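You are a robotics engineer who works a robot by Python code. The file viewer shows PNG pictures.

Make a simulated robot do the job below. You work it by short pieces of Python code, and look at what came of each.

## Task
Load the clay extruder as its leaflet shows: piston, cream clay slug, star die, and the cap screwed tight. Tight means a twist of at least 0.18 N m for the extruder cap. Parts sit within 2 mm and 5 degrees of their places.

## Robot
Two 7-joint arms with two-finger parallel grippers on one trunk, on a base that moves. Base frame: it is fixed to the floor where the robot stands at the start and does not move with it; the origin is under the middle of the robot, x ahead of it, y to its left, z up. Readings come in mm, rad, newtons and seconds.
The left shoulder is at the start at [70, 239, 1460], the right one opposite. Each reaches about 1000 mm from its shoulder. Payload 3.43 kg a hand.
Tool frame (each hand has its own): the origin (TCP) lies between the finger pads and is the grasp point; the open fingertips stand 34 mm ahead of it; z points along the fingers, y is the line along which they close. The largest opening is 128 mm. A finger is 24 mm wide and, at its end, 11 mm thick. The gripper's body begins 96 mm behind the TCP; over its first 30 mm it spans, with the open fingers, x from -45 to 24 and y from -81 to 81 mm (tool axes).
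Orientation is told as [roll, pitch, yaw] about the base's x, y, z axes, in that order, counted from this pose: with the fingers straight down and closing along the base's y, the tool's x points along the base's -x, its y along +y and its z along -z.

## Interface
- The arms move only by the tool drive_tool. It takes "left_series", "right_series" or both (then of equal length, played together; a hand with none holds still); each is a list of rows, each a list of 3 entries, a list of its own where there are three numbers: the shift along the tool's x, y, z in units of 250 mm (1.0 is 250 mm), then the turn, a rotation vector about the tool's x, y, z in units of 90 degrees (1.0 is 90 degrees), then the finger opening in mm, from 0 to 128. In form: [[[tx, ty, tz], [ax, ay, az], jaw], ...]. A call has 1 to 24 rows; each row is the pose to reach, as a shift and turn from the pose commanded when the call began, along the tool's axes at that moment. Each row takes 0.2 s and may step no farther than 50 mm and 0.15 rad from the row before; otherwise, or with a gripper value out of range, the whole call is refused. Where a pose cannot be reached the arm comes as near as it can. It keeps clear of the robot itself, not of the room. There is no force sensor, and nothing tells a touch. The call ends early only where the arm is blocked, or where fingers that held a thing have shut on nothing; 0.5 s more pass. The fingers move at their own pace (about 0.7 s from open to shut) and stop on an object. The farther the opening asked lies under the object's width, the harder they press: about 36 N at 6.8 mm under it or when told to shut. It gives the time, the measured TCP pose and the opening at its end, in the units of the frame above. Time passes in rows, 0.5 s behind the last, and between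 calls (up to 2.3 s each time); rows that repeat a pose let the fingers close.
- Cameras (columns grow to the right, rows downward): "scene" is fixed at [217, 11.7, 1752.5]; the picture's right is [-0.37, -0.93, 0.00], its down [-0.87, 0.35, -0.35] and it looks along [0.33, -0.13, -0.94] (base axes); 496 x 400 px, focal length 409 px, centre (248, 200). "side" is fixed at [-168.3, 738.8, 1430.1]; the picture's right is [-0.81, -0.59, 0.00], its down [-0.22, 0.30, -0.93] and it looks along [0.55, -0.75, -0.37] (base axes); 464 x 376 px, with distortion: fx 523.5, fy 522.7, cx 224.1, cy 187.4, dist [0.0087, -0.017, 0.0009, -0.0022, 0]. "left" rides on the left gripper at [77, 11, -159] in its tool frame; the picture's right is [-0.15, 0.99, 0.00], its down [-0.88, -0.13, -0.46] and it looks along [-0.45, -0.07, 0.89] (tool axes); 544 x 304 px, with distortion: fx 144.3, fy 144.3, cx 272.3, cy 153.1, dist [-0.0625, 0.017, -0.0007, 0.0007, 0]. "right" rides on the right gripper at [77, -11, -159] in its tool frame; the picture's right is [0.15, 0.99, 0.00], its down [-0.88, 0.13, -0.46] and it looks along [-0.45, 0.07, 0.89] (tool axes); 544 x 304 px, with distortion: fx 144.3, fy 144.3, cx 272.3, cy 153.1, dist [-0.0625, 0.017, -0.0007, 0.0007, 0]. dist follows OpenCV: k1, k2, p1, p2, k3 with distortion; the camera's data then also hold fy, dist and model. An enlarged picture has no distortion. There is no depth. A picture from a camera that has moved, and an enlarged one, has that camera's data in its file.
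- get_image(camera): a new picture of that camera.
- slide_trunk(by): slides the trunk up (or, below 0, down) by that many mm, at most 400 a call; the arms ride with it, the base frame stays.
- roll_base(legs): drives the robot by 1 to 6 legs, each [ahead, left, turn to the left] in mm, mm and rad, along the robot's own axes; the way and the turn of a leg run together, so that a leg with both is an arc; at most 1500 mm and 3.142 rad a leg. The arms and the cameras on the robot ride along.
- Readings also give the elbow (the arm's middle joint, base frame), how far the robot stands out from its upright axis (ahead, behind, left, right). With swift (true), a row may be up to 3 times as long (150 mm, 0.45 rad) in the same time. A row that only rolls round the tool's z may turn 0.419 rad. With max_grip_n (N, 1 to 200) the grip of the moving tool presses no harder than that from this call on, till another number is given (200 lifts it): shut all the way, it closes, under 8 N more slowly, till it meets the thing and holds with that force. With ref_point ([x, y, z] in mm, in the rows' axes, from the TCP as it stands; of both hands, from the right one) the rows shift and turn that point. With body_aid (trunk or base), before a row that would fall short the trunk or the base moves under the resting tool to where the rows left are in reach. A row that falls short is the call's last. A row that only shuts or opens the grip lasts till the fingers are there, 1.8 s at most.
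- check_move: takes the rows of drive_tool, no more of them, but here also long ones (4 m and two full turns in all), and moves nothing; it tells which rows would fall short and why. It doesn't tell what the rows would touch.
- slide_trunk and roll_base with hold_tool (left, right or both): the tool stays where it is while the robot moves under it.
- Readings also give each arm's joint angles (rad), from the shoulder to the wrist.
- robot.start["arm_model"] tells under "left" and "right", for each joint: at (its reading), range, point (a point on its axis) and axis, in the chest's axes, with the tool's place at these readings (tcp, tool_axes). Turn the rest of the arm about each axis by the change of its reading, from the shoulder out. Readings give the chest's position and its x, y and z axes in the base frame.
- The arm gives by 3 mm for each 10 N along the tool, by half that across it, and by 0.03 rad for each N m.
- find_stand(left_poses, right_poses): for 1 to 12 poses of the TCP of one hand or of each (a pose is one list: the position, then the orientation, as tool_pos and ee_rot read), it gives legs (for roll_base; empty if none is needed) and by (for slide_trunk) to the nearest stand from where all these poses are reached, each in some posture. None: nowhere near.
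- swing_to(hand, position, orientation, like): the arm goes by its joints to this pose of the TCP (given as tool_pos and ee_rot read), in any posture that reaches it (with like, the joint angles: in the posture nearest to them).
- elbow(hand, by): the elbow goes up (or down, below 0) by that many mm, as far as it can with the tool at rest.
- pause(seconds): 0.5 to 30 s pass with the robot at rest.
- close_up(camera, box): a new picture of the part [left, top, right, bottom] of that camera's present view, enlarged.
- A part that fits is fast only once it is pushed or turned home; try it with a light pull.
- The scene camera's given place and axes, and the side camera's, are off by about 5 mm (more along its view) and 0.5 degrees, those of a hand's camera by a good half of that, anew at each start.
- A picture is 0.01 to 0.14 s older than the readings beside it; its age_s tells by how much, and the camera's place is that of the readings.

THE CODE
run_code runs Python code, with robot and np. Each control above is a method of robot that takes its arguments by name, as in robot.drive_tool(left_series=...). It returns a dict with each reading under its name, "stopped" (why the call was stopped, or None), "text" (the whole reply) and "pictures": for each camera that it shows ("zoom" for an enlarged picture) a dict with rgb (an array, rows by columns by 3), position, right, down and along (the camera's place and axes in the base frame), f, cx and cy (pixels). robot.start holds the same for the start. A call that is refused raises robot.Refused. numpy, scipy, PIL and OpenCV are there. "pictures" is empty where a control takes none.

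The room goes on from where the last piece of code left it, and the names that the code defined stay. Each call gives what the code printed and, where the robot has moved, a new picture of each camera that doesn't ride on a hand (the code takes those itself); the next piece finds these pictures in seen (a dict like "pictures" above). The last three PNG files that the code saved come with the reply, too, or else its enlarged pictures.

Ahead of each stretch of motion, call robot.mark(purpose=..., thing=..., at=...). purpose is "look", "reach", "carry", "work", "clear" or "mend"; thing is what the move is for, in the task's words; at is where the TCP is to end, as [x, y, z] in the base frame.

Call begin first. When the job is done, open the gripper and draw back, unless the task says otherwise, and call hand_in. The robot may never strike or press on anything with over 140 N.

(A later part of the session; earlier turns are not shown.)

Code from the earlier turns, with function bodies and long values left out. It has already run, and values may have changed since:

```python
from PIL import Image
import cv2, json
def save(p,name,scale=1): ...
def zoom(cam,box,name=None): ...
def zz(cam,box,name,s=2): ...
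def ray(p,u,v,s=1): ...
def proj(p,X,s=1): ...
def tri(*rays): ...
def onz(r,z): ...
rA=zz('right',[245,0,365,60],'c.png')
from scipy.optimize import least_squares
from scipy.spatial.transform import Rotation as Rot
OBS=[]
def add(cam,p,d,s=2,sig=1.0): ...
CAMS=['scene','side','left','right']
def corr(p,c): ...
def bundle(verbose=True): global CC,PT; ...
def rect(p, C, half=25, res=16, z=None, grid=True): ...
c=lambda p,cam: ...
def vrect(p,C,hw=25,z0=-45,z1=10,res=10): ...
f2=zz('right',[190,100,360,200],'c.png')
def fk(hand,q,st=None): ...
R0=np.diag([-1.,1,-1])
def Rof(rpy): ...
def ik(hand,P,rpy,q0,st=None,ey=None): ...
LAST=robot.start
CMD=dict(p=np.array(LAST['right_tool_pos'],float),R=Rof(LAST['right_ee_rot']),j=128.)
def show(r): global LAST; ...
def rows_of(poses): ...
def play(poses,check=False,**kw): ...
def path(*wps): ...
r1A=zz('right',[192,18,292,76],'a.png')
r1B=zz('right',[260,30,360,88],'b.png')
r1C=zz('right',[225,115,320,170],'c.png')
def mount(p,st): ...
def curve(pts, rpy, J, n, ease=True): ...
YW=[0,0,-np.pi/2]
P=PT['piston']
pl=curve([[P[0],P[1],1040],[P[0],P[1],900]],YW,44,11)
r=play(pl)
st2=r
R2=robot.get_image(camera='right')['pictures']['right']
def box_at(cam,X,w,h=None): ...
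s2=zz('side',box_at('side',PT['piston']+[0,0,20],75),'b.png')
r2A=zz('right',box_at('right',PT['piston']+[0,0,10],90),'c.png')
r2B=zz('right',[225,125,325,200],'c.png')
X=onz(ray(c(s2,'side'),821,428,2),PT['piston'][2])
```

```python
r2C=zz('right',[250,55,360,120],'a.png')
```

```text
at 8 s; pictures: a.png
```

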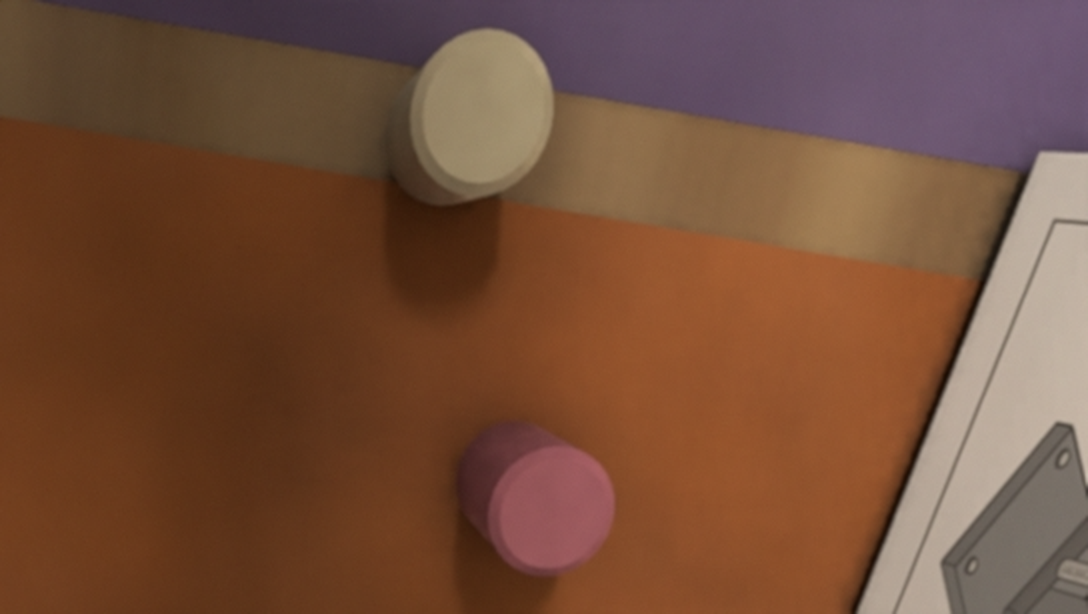

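```python
def orth(M):
    U,_,Vt=np.linalg.svd(M);return U@Vt
MP=np.array([77.,-11,-159]);MR=orth(np.array([[0.1465,-0.881,-0.450],[0.9892,0.1305,0.0666],[0,-0.455,0.8905]]))
STOPS={}
def stop(name,st,p):
    Rc_=orth(np.stack([p['right'],p['down'],p['along']],1));Rt=Rc_@MR.T
    STOPS[name]=dict(p=np.array(st['right_tool_pos'],float),R=Rof(st['right_ee_rot']),p2=p['position']-Rt@MP,R2=Rt,o=st['right_opening'],cmd=(CMD['p'].copy(),CMD['R'].copy()))
stop('s0',robot.start,rA)
stop('s1',dict(right_tool_pos=[574.9,-84.4,1148.6],right_ee_rot=[0,-0.193,-0.008],right_opening=44.3),r1A)
stop('s2',st2,r2A)
O2=[]
for cam,p,k,u,v,sig in OBS:
    O2.append((cam,p,'s0' if p is rA else 's1',k,u,v,0.6))
def add2(cam,p,sn,d,s=2,sig=0.6):
    for k,(u,v) in d.items(): O2.append((cam,p,sn,k,u/s,v/s,sig))
add2('right',r2B,'s2',dict(b2=(364,409),b1=(643,441)))
add2('right',r2C,'s2',dict(cream=(486,108),pink=(555,508)))
add2('right',r2A,'s2',{(1,-1):(368,213),(1,1):(750,267)},sig=1)
add2('right',r1C,'s1',{(1,-1):(374,192),(1,1):(728,243)},sig=1)
add2('right',f2,'s0',{(1,-1):(258,175),(1,1):(802,252),(-1,-1):(257,266),(-1,1):(776,332)},sig=1.5)
add2('side',s2,'s2',{(1,1):(310,361),(-1,1):(399,312),(1,-1):(514,445)},sig=1)
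def handcam(p,tp,tR,m):
    q=dict(p);q['position']=tp+tR@(MP+m[:3]);M=tR@MR@Rot.from_rotvec(m[3:]).as_matrix();q['right'],q['down'],q['along']=M.T;return q
def bundle2(verbose=True):
    global CC,PT,TP,FG
    names=sorted({o[3] for o in O2 if isinstance(o[3],str)});sn=list(STOPS)
    X0=[PT[n] if n in PT else tri(*[ray(o[1],o[4],o[5]) for o in O2 if o[3]==n])[0] for n in names]
    ns=len(sn)
    def unpack(x):
        cc=x[:24].reshape(4,6);fg=x[24:27];d=x[27:27+6*ns].reshape(ns,6);X=x[27+6*ns:].reshape(-1,3)
        tp={s:(STOPS[s]['p']+d[i,:3],Rot.from_rotvec(d[i,3:]).as_matrix()@STOPS[s]['R']) for i,s in enumerate(sn)}
        return cc,fg,tp,X,d
    def res(x):
        cc,fg,tp,X,d=unpack(x);r=[];cache={}
        for cam,p,s,k,u,v,sig in O2:
            if id(p) not in cache: cache[id(p)]=handcam(p,*tp[s],cc[3]) if cam=='right' else corr(p,cc[CAMS.index(cam)])
            W=X[names.index(k)] if isinstance(k,str) else tp[s][0]+tp[s][1]@np.array([k[0]*(12+fg[0]),k[1]*(STOPS[s]['o']/2+fg[1]),34+fg[2]])
            r+=list((proj(cache[id(p)],W)[0]-[u,v])/sig)
        for i in range(4):
            s=np.array([3,3,6,.005,.005,.005])*(1 if i<2 else .6);r+=list(cc[i]/s)
        r+=list(fg/[1,1,.4])
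        for i,s in enumerate(sn):
            S=STOPS[s];r+=list(d[i]/[.9,.9,.9,.002,.002,.002]);r+=list((tp[s][0]-S['p2'])/.9);r+=list(Rot.from_matrix(tp[s][1]@S['R2'].T).as_rotvec()/.002)
        return np.array(r)
    sol=least_squares(res,np.r_[np.zeros(27+6*ns),np.ravel(X0)],x_scale='jac',max_nfev=12)
    cc,FG,TP,X,d=unpack(sol.x);CC={n:cc[i] for i,n in enumerate(CAMS)};PT={n:X[i] for i,n in enumerate(names)}
    r=sol.fun[:2*len(O2)].reshape(-1,2)
    if verbose:
        for n in CAMS: print(n,CC[n][:3],np.degrees(CC[n][3:]))
        print('fg',FG)
        for n in names: print(n,PT[n])
    for s in sn[-3:]: print(s,TP[s][0],rpy_of(TP[s][1]),'read',STOPS[s]['p'],STOPS[s]['p2'],'cmd',STOPS[s]['cmd'][0])
    print('rms',np.sqrt((r**2).mean()),[(O2[i][0],O2[i][2],O2[i][3],r[i]) for i in np.argsort(-np.abs(r).max(1))[:4]])
def rpy_of(Rm): return Rot.from_matrix(Rm@R0.T).as_euler('xyz')
import time;t=time.time();bundle2();print(time.time()-t)
PIS=onz(ray(c(s2,'side'),821,428,2),PT['piston'][2]);print(PIS)
```

```text
scene [ 1.291 -0.642 -1.955] [ 0.267 -0.218  0.382]
side [ 1.581 -0.482  3.158] [-0.144 -0.109  0.051]
left [-1.231  0.341 -0.033] [-0.126  0.039 -0.088]
right [ 1.293 -0.058 -0.436] [ 0.262 -0.118  0.069]
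fg [-0.8    0.644  0.028]
b1 [522.061 -85.607 829.148]
b2 [454.221 -85.604 829.182]
b3 [ 454.174 -143.36   829.434]
barrel [ 480.116 -114.596  969.641]
black [ 529.889 -249.549  841.639]
brown [520.144 -34.786 856.37 ]
cap [ 468.679 -268.852  833.679]
cream [497.884 104.422 856.783]
pink [520.105  55.238 856.798]
piston [479.854   0.153 841.964]
rackc [ 513.384 -187.351  825.302]
rackd [ 513.536 -311.737  824.264]
silver [ 530.098 -292.585  841.603]
star [ 529.801 -206.534  841.921]
s0 [ 752.002 -239.499 1102.274] [ 0.001  0.002 -0.   ] read [ 752.4 -239.7 1101.2] [ 751.673 -238.953 1103.052] cmd [480.531   1.253 900.   ]
s1 [ 574.534  -84.036 1148.964] [-0.001 -0.194 -0.01 ] read [ 574.9  -84.4 1148.6] [ 574.14   -84.882 1149.458] cmd [480.531   1.253 900.   ]
s2 [479.117   3.462 898.513] [ 0.003 -0.001 -1.572] read [479.8   4.2 898.8] [478.348   3.002 898.509] cmd [480.531   1.253 900.   ]
rms 0.48170911206244377 [('side', 's2', (1, 1), array([1.631, 0.587])), ('right', 's1', 'rackc', array([-0.508,  1.27 ])), ('left', 's1', 'brown', array([-1.255,  1.059])), ('left', 's1', 'rackc', array([-1.226, -0.159]))]
0.6283905506134033
[441.398 -49.882 841.964]
at 8 s; pictures: none, as the robot has not moved
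```

```python
CMD.update(p=TP['s2'][0].copy(),R=TP['s2'][1].copy())
Y1=[0,0,np.radians(-60)]
robot.mark(purpose='reach',thing='piston',at=[441.4,-49.9,866])
r=play(curve([[PIS[0],PIS[1],898],[PIS[0],PIS[1],884]],Y1,44,4))
def look(name,X=None,wside=64):
    X=CMD['p']+CMD['R']@[0,0,40] if X is None else X
    h=zz('right',[227,118,317,168],'a.png');s=zz('side',box_at('side',X,wside),'b.png');stop(name,LAST,h);return h,s
h3,s3=look('s3')
s3B=zz('side',[165,160,265,290],'c.png')
```

```text
stopped None | t 9.0 | pos [442.6, -50.0, 886.9] rot [-0.003, 0.002, -1.044] open 44.3 
 q [0.442, -0.002, -0.11, 1.342, 0.047, -1.782, 1.147] elbow [101.4, -81.7, 1084.1] chest [-171.4, 152.8, 1458.3] cmd [441.398 -49.882 884.   ]
at 9 s; pictures: scene, side, a.png, b.png, c.png
```

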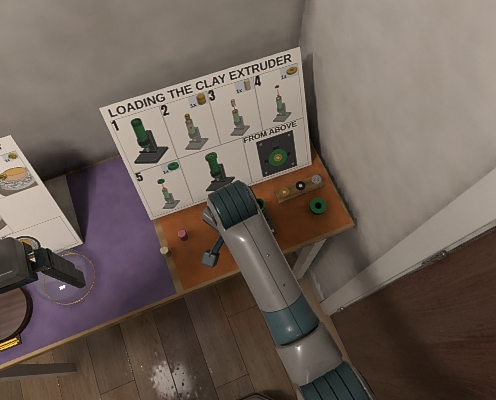

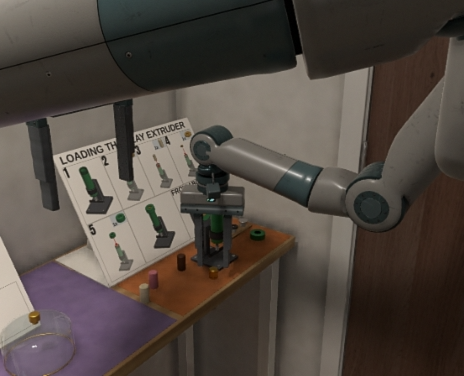

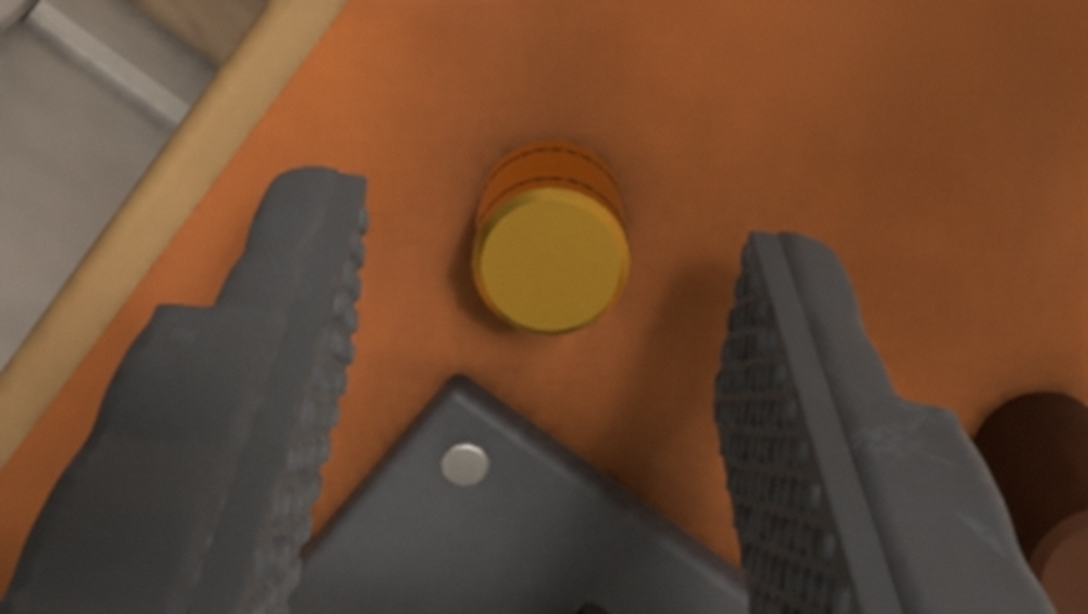

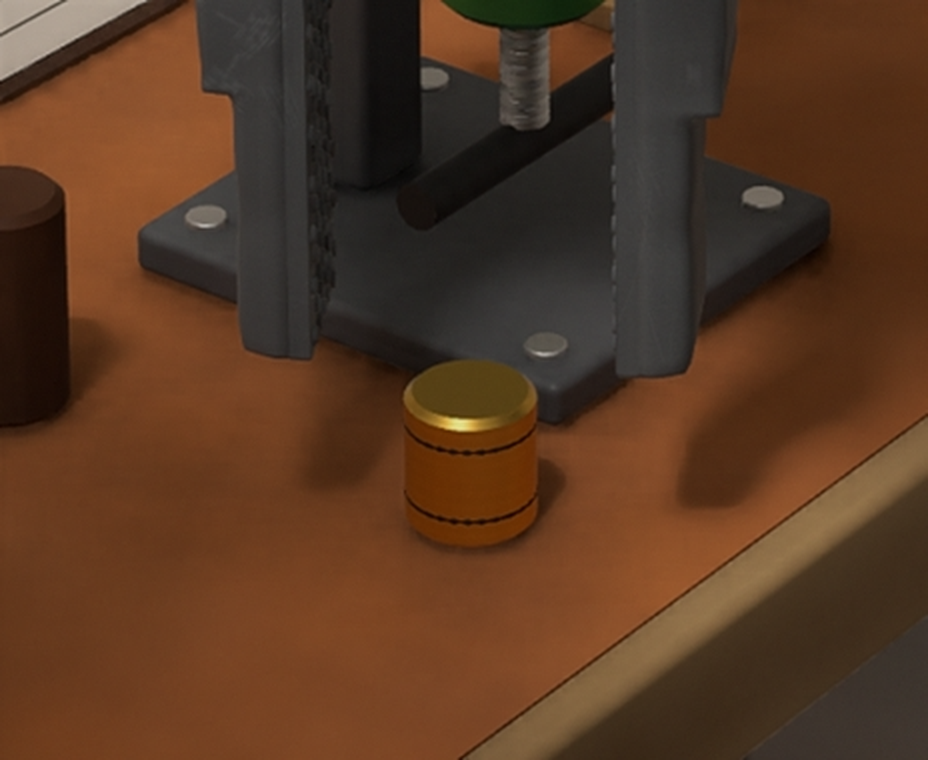

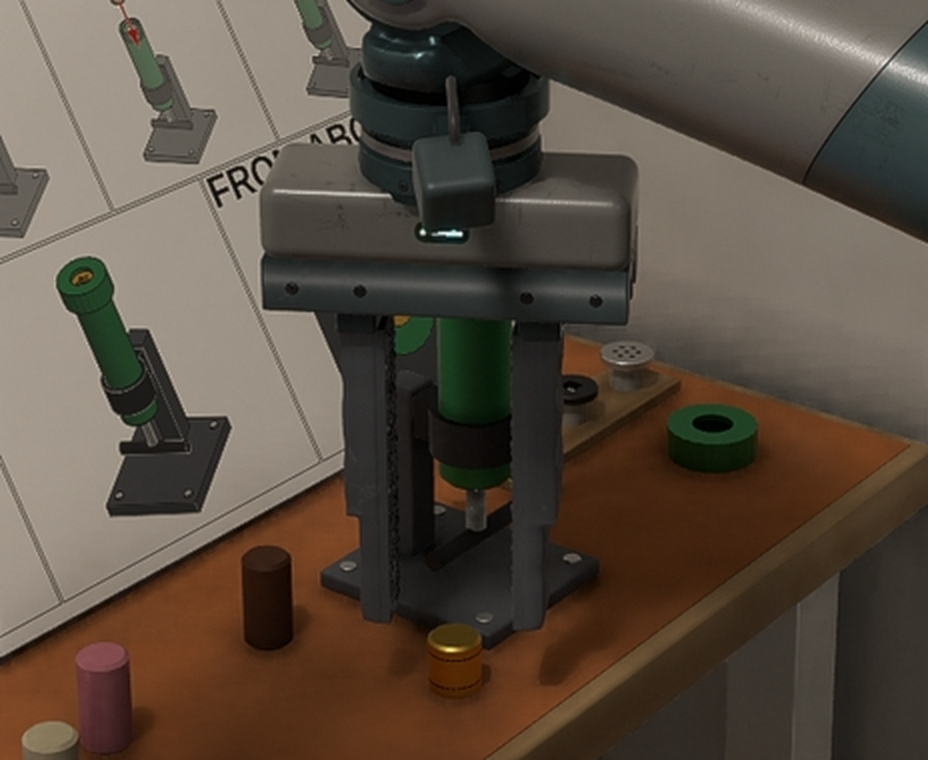

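```python
add2('right',h3,'s3',{'b2':(465,464),'pis2':(550,263)})
add2('right',h3,'s3',{(1,-1):(366,178),(1,1):(750,232)},sig=1)
add2('side',s3,'s3',{'pis2':(470,390),'b1':(205,215),'b2':(545,343),'b3':(762,196)})
add2('side',s3,'s3',{(1,1):(311,360),(1,-1):(616,375)},sig=1)
bundle2(False);print(FG,PT['pis2'],PT['piston'],PT['barrel'])
print('in tool',TP['s3'][1].T@(PT['pis2']-TP['s3'][0]))
```

```text
s1 [ 574.627  -84.095 1148.976] [-0.001 -0.194 -0.01 ] read [ 574.9  -84.4 1148.6] [ 574.14   -84.882 1149.458] cmd [480.531   1.253 900.   ]
s2 [479.317   3.314 898.625] [ 0.003 -0.001 -1.572] read [479.8   4.2 898.8] [478.348   3.002 898.509] cmd [480.531   1.253 900.   ]
s3 [441.573 -50.351 886.712] [-0.004  0.001 -1.044] read [442.6 -50.  886.9] [441.272 -51.143 886.863] cmd [441.398 -49.882 884.   ]
rms 0.4812409515614317 [('side', 's2', (1, 1), array([1.68 , 0.575])), ('left', 's1', 'brown', array([-1.305,  1.027])), ('left', 's1', 'rackc', array([-1.261, -0.178])), ('right', 's2', 'pink', array([-0.496,  1.236]))]
[-0.823  0.622  0.023] [442.012 -50.459 842.076] [480.093   0.019 842.105] [ 480.354 -114.611  969.636]
in tool [-0.361  0.503 44.634]
at 9 s; pictures: none, as the robot has not moved
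```

```python
T=CMD['p']+[0.4,-0.1,-20.2]
r=play(path((T,None,44,2),(T,None,0,1)),max_grip_n=18)
h4,s4=look('s4')
```

```text
stopped None | t 11.3 | pos [441.7, -51.7, 864.7] rot [0.0, 0.002, -1.046] open 19.0 
 q [0.438, -0.002, -0.106, 1.285, 0.045, -1.719, 1.143] elbow [101.9, -84.6, 1085.3] chest [-171.4, 152.8, 1458.3] cmd [441.798 -49.982 863.8  ]
at 11 s; pictures: scene, side, a.png, b.png
```

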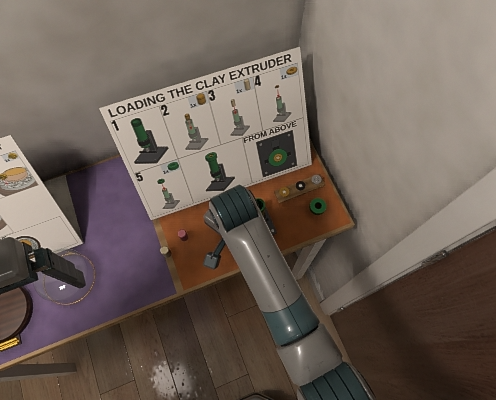

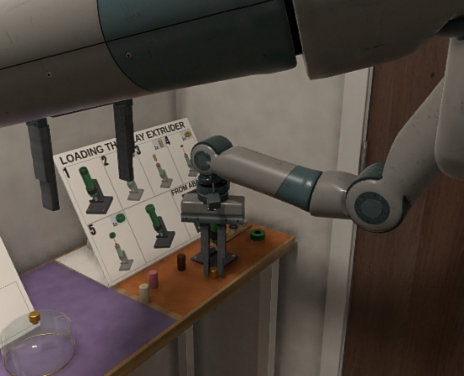

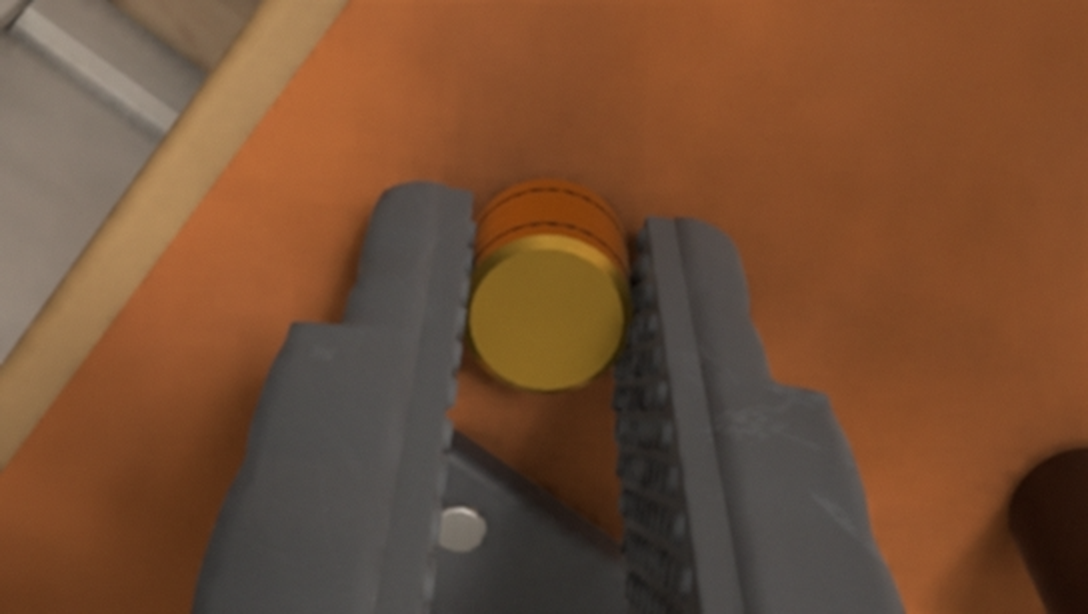

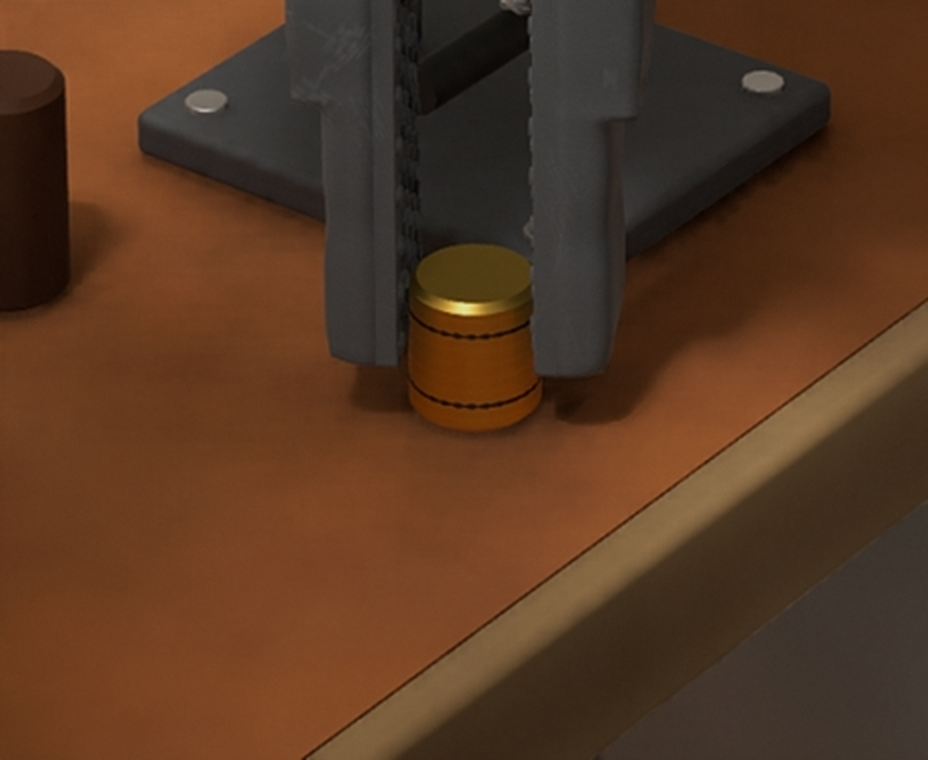

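```python
add2('right',h4,'s4',{'b2':(461,529)})
add2('right',h4,'s4',{(1,-1):(473,193),(1,1):(646,218)},sig=1)
add2('side',s4,'s4',{(1,1):(398,367),(1,-1):(536,374)},sig=1)
B=PT['barrel'].copy();p0=CMD['p']
pl=curve([[p0[0],p0[1],1030],[p0[0],p0[1],1050],[B[0],B[1],1045],[B[0],B[1],1025]],None,None,10)
for p,_,_ in pl: print(p,round(np.hypot(*(p-B)[:2])))
robot.mark(purpose='carry',thing='piston',at=[B[0],B[1],1006])
r=play(pl)
h5,s5=look('s5',B+[0,0,8])
```

```text
[441.8   -49.985 878.611] 75
[441.826 -50.028 898.975] 75
[441.954 -50.243 923.502] 75
[442.382 -50.961 950.794] 74
[443.561 -52.937 979.389] 72
[ 446.553  -57.952 1007.437] 66
[ 453.775  -70.058 1030.431] 52
[ 465.32   -89.409 1038.889] 29
[ 475.506 -106.484 1035.359] 9
[ 480.354 -114.611 1025.   ] 0
stopped None | t 14.6 | pos [480.8, -117.3, 1027.4] rot [0.001, 0.001, -1.047] open 19.0 
 q [0.74, 0.436, -0.593, 1.459, 0.73, -1.876, 1.538] elbow [174.9, -254.5, 1189.1] chest [-171.0, 152.9, 1460.9] cmd [ 480.354 -114.611 1025.   ]
at 15 s; pictures: scene, side, a.png, b.png
```

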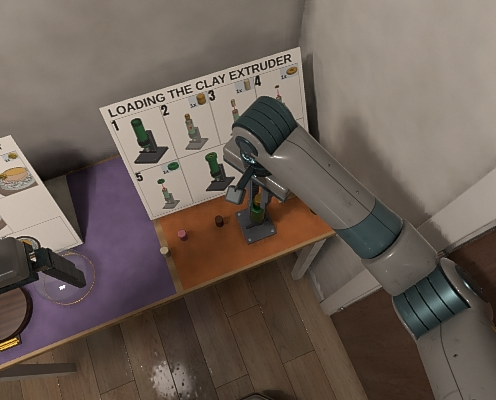

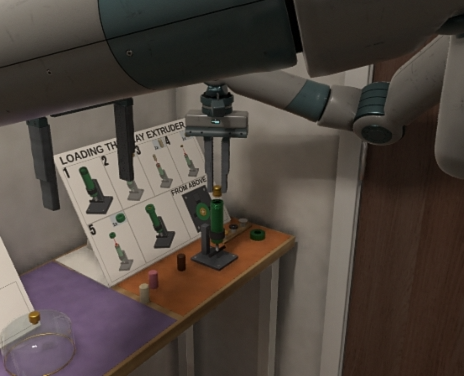

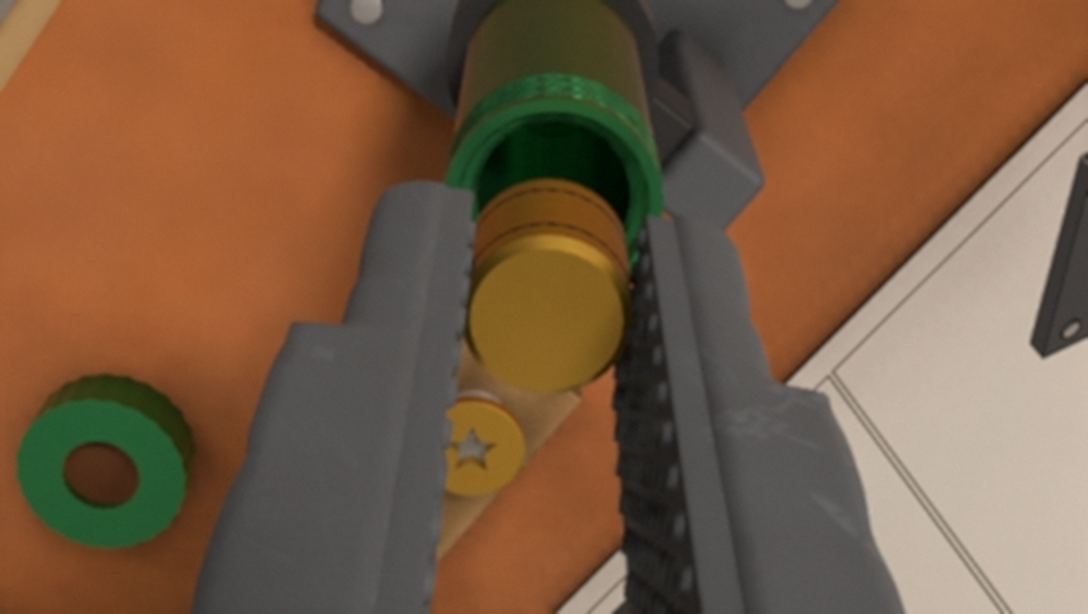

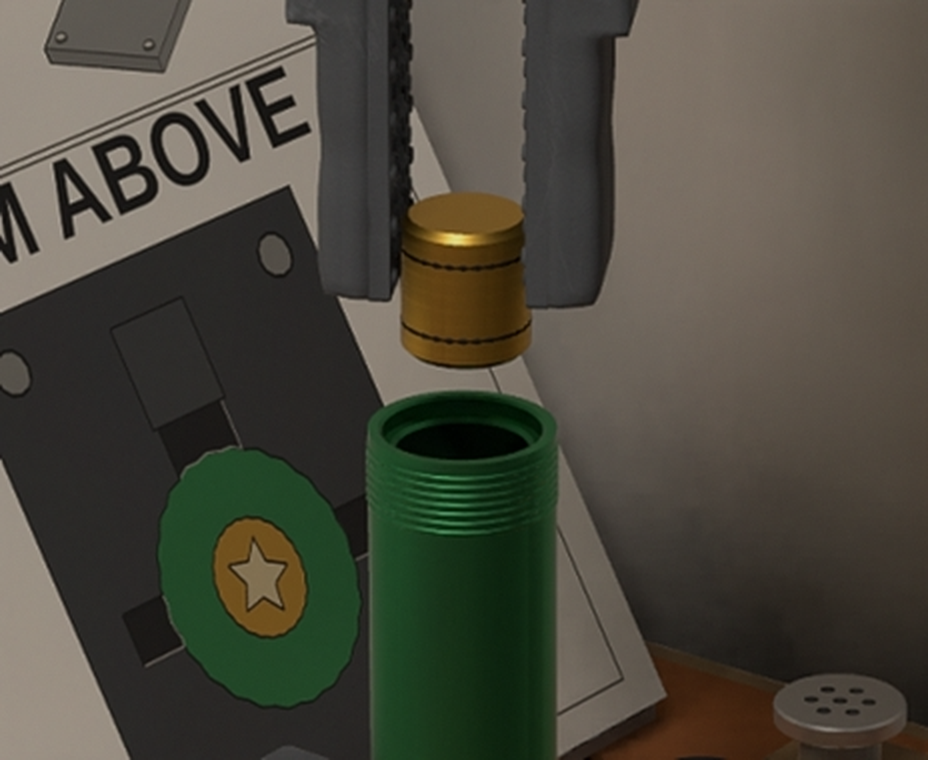

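```python
z5=zz('scene',box_at('scene',B+[0,0,10],50),'a.png')
add2('right',h5,'s5',{'b2':(367,9),'cap':(101,475),'star':(471,448)})
add2('side',s5,'s5',{(1,1):(390,301),(1,-1):(526,306)},sig=1)
add2('side',s5,'s5',{'barrel':(462,428),'silver':(840,701)})
bundle2(False)
def cam_of(p,cam,s=None): return handcam(p,*TP[s],CC['right']) if cam=='right' else corr(p,CC[cam])
H5=cam_of(h5,'right','s5');S5=cam_of(s5,'side');Z5=cam_of(z5,'scene')
X,e=tri(ray(H5,547,321,2),ray(S5,465.5,213,2));print(X,e,X-PT['barrel'],TP['s5'][1].T@(X-TP['s5'][0]))
def circ(C,r,Rm=None,n=72):
    a=np.linspace(0,2*np.pi,n,endpoint=False);Q=np.stack([r*np.cos(a),r*np.sin(a),0*a],1)
    return np.array(C)+(Q if Rm is None else Q@Rm.T)
def overlay(p,circles,C,half=26,size=750,gam=0.7):
    u,v=proj(p,C)[0];dist=np.linalg.norm(C-p['position']);hp=half*p['f']/dist;k=size/(2*hp)
    M=np.array([[k,0,size/2-k*u+0.5*k-0.5],[0,k,size/2-k*v+0.5*k-0.5]])
    im=cv2.warpAffine(np.ascontiguousarray(p['rgb']).astype(np.uint8),M,(size,size),flags=cv2.INTER_CUBIC)
    im=(255*(im/255.)**gam).astype(np.uint8)
    for Q,col in circles:
        for a,b in (proj(p,Q)-[u,v])*k+size/2: cv2.circle(im,(int(a),int(b)),1,col,-1)
    return im
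B=PT['barrel'].copy()
cs=[(circ(B,14.5),(255,0,0)),(circ(B,12.5),(255,0,0)),(circ(X,9),(0,255,255)),(circ(X-[0,0,21],10),(0,255,255))]
Image.fromarray(np.hstack([overlay(p,cs,B+[0,0,16],30,660) for p in (H5,S5,Z5)])).save('b.png')
```

```text
s3 [442.454 -54.637 887.475] [-0.006 -0.002 -1.046] read [442.6 -50.  886.9] [441.272 -51.143 886.863] cmd [441.398 -49.882 884.   ]
s4 [442.975 -56.571 865.676] [-0.001 -0.001 -1.047] read [441.7 -51.7 864.7] [439.826 -53.233 865.189] cmd [441.798 -49.982 863.8  ]
s5 [ 468.682  -90.836 1043.93 ] [ 0.032 -0.005 -1.063] read [ 480.8 -117.3 1027.4] [ 480.971 -117.599 1027.819] cmd [ 480.354 -114.611 1025.   ]
rms 9.160442261943029 [('right', 's5', 'b2', array([ 67.049, -68.216])), ('right', 's5', 'cap', array([-8.314, 41.91 ])), ('right', 's5', 'star', array([-32.978,  32.61 ])), ('scene', 's1', 'b2', array([21.84 , -9.305]))]
[ 468.526  -91.653 1016.479] [1.61, 1.61] [-16.004  26.131  49.586] [-0.495 -1.404 27.423]
at 15 s; pictures: a.png, b.png
```

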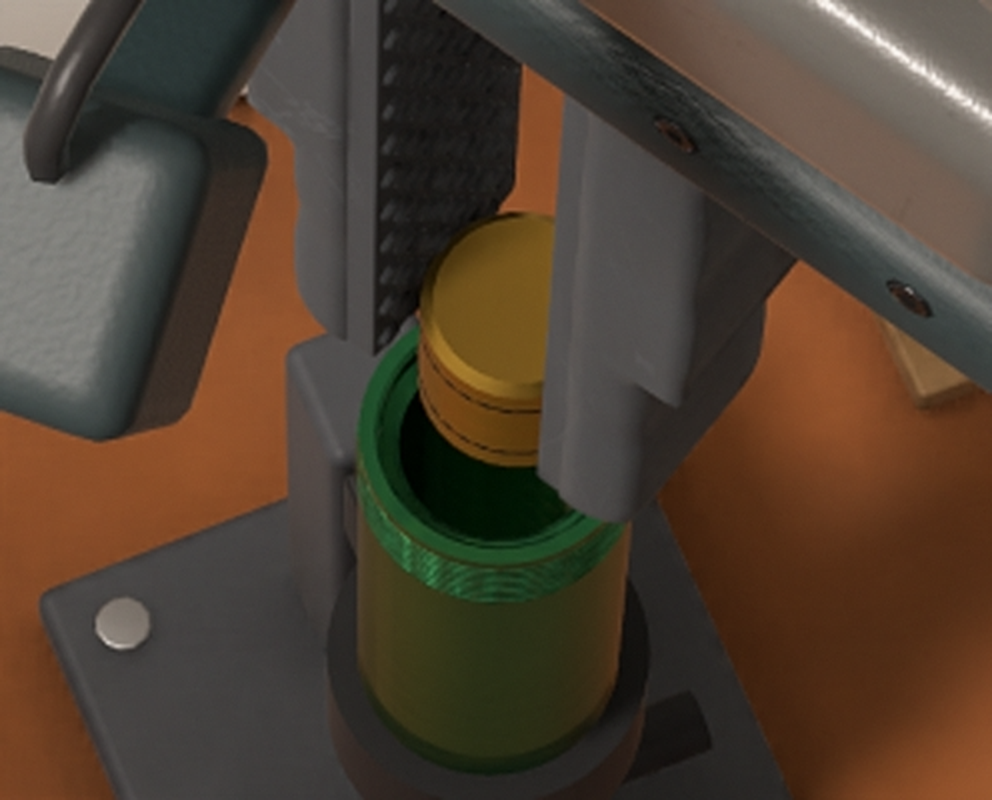

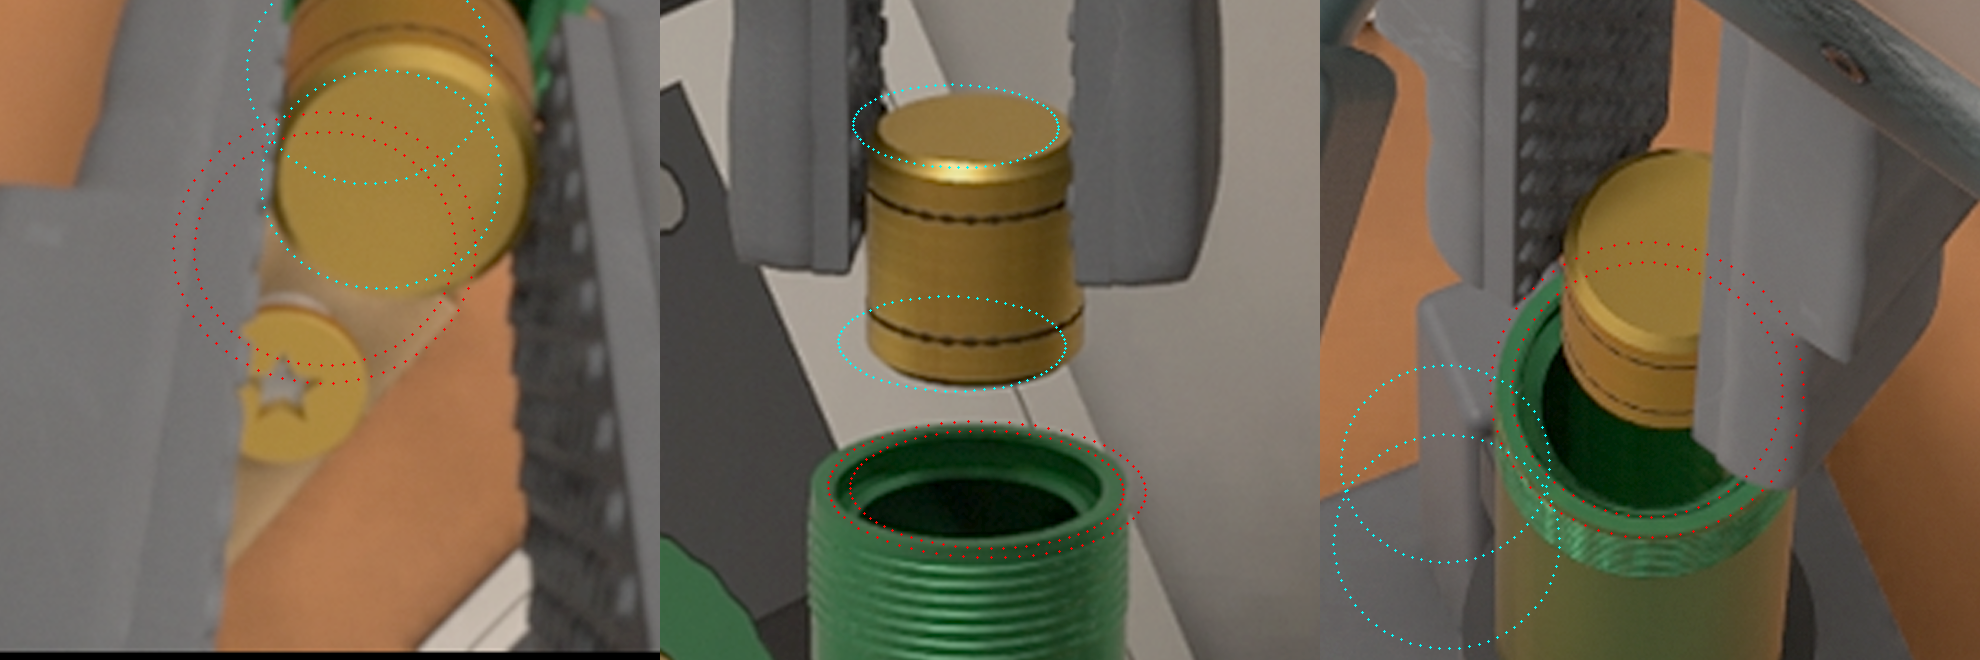

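```python
O2[:]=[(o[0],o[1],o[2],'b3',*o[4:]) if (o[1] is h5 and o[3]=='b2') else o for o in O2]
add2('scene',z5,'s5',{(1,1):(374,356),(1,-1):(538,471)},sig=1.5)
bundle2(False)
H5=cam_of(h5,'right','s5');S5=cam_of(s5,'side');Z5=cam_of(z5,'scene')
X,e=tri(ray(H5,547,321,2),ray(S5,465.5,213,2));print(X,e,X-PT['barrel'],TP['s5'][1].T@(X-TP['s5'][0]))
B=PT['barrel'].copy();print(B)
cs=[(circ(B,14.5),(255,0,0)),(circ(B,12.5),(255,0,0)),(circ(X,9),(0,255,255)),(circ(X-[0,0,21],10),(0,255,255))]
Image.fromarray(np.hstack([overlay(p,cs,B+[0,0,16],30,660) for p in (H5,S5,Z5)])).save('b.png')
```

```text
s3 [441.164 -50.433 886.564] [-0.004  0.001 -1.044] read [442.6 -50.  886.9] [441.272 -51.143 886.863] cmd [441.398 -49.882 884.   ]
s4 [441.662 -52.139 865.174] [-0.     0.001 -1.046] read [441.7 -51.7 864.7] [439.826 -53.233 865.189] cmd [441.798 -49.982 863.8  ]
s5 [ 480.864 -117.482 1027.989] [ 0.001  0.001 -1.046] read [ 480.8 -117.3 1027.4] [ 480.971 -117.599 1027.819] cmd [ 480.354 -114.611 1025.   ]
rms 0.48834267932591247 [('side', 's2', (1, 1), array([1.69 , 0.539])), ('side', 's2', (1, -1), array([ 1.45 , -0.341])), ('left', 's1', 'rackc', array([-1.236, -0.191])), ('right', 's2', 'pink', array([-0.673,  1.236]))]
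[ 480.531 -116.819 1004.477] [0.03, 0.03] [ 0.597 -2.093 34.698] [ 0.715  0.012 23.513]
[ 479.934 -114.726  969.779]
at 15 s; pictures: b.png
```

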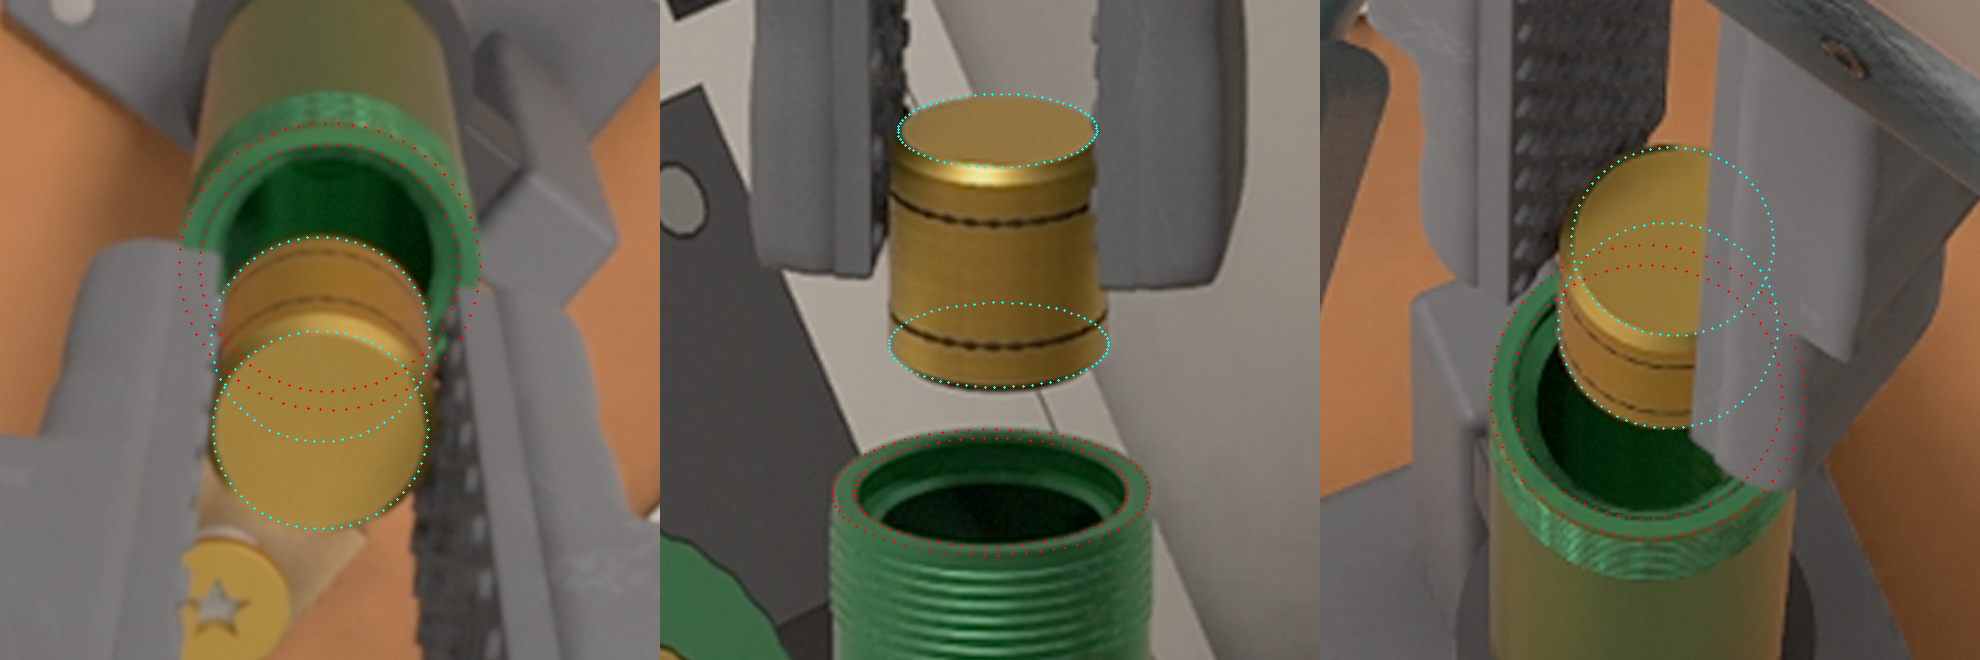

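```python
p0=CMD['p'].copy()
r=play(path((p0+[-0.6,2.1,-7],None,None,1),(p0+[-0.6,2.1,-12.5],None,None,1)))
def look3(name):
    h=zoom('right',[227,118,317,168]);s=zoom('side',box_at('side',B+[0,0,8],64));z=zoom('scene',box_at('scene',B+[0,0,10],60));stop(name,LAST,h);return h,s,z
h6,s6,z6=look3('s6')
def track(p0,p1,X,half=18,sr=40,X1=None):
    # template match around the projection of X in p0, returns its pixel in p1
    u0=proj(p0,X)[0];u1=proj(p1,X if X1 is None else X1)[0];k=4
    def patch(p,u,h,sc):
        n=int(2*h*k);M=np.array([[k*sc,0,n/2-k*sc*u[0]+0.5*k*sc-0.5],[0,k*sc,n/2-k*sc*u[1]+0.5*k*sc-0.5]])
        return cv2.warpAffine(np.ascontiguousarray(p['rgb']).astype(np.uint8),M,(n,n),flags=cv2.INTER_CUBIC)
    a=patch(p0,u0,half,1);b=patch(p1,u1,half+sr,p0['f']/p1['f']);m=cv2.matchTemplate(b,a,cv2.TM_CCOEFF_NORMED);_,mx,_,loc=cv2.minMaxLoc(m)
    return u1+(np.array(loc)/k-sr)*p1['f']/p0['f'],mx
save(h6,'a.png',2);save(s6,'b.png',2)
X6=X+[-0.6,2.1,-12.5];TP['s6']=(TP['s5'][0]+[-0.6,2.1,-12.5],TP['s5'][1])
V=[cam_of(h6,'right','s6'),cam_of(s6,'side'),cam_of(z6,'scene')]
cs=[(circ(B,14.5),(255,0,0)),(circ(B,12.5),(255,0,0)),(circ(X6,9),(0,255,255)),(circ(X6-[0,0,21],10),(0,255,255))]
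Image.fromarray(np.hstack([overlay(p,cs,B+[0,0,10],24,660) for p in V])).save('c.png')
```

```text
stopped None | t 15.6 | pos [479.7, -113.6, 1014.9] rot [0.001, 0.001, -1.047] open 19.0 
 q [0.724, 0.429, -0.599, 1.447, 0.717, -1.854, 1.534] elbow [171.3, -251.6, 1180.4] chest [-171.0, 152.9, 1460.9] cmd [ 479.754 -112.511 1012.5  ]
at 16 s; pictures: scene, side, a.png, b.png, c.png
```

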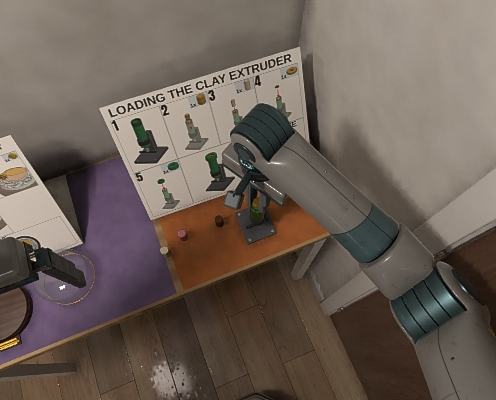

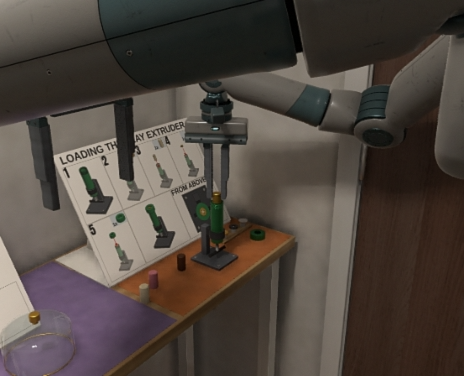

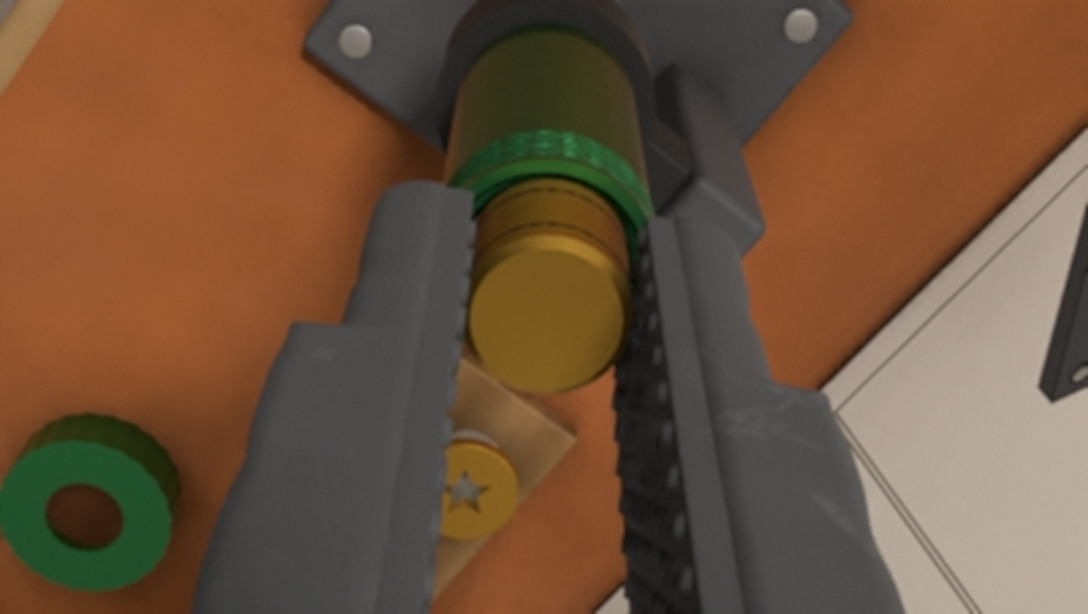

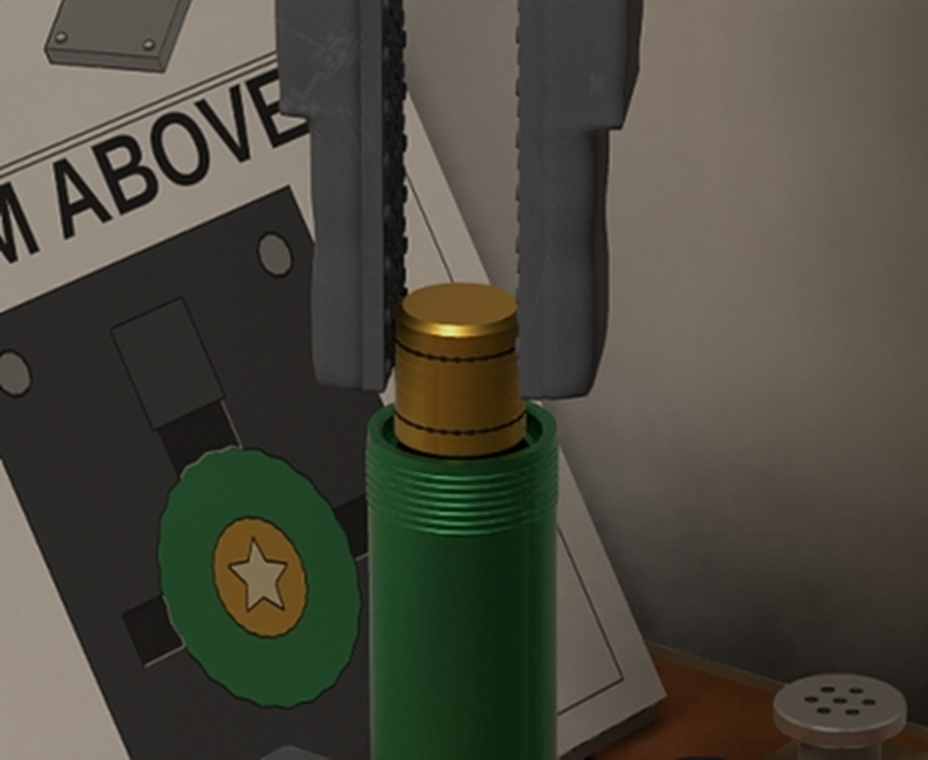

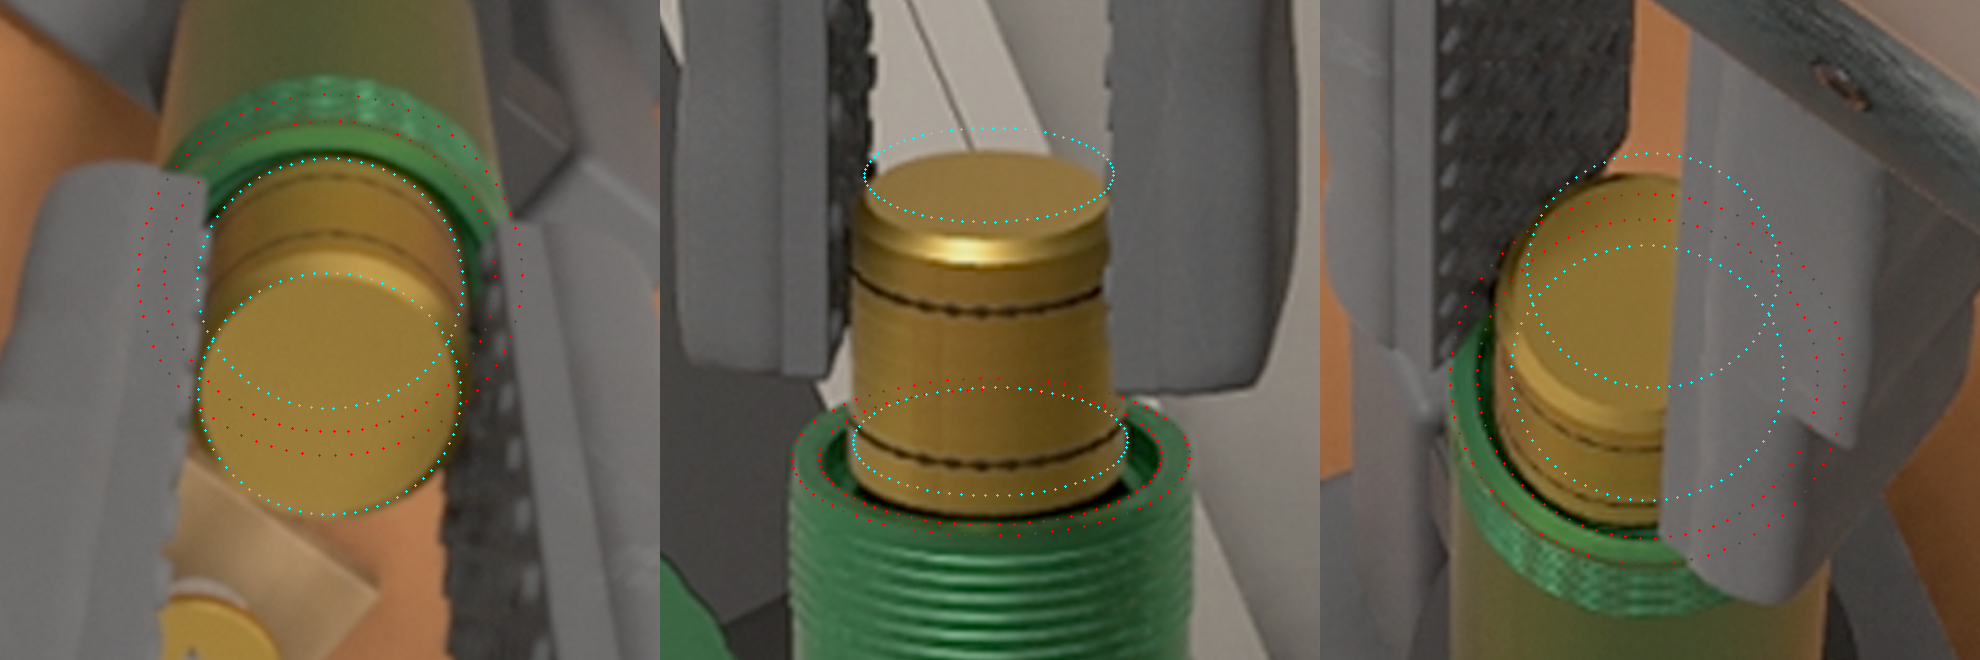

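```python
add2('right',h6,'s6',{'b3':(355,41),'b1':(801,25),'cap':(85,517),'star':(464,491)})
add2('side',s6,'s6',{(1,1):(384,391),(1,-1):(520,397)},sig=1)
bundle2(False)
V=[cam_of(h6,'right','s6'),cam_of(s6,'side'),cam_of(z6,'scene')];B=PT['barrel'].copy()
X6,e=tri(ray(V[0],547,321,2),ray(V[1],459.5,303.5,2));print(X6,e,X6-B,TP['s6'][1].T@(X6-TP['s6'][0]))
cs=[(circ(B,14.5),(255,0,0)),(circ(B,12.5),(255,0,0)),(circ(X6,9),(0,255,255)),(circ(X6-[0,0,21],10),(0,255,255))]
Image.fromarray(np.hstack([overlay(p,cs,B+[0,0,10],24,660) for p in V])).save('c.png')
```

```text
s4 [441.694 -52.098 865.212] [-0.     0.001 -1.046] read [441.7 -51.7 864.7] [439.826 -53.233 865.189] cmd [441.798 -49.982 863.8  ]
s5 [ 480.906 -117.415 1028.064] [ 0.001  0.001 -1.046] read [ 480.8 -117.3 1027.4] [ 480.971 -117.599 1027.819] cmd [ 480.354 -114.611 1025.   ]
s6 [ 479.324 -113.714 1014.913] [ 0.002  0.    -1.046] read [ 479.7 -113.6 1014.9] [ 479.305 -113.33  1015.31 ] cmd [ 479.754 -112.511 1012.5  ]
rms 0.48258617877728477 [('side', 's2', (1, 1), array([1.71 , 0.561])), ('side', 's2', (1, -1), array([ 1.497, -0.269])), ('left', 's1', 'rackc', array([-1.228, -0.19 ])), ('right', 's2', 'pink', array([-0.697,  1.222]))]
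[ 479.046 -113.088  991.305] [0.04, 0.04] [-0.93   1.573 21.447] [ 0.676  0.025 23.608]
at 16 s; pictures: c.png
```

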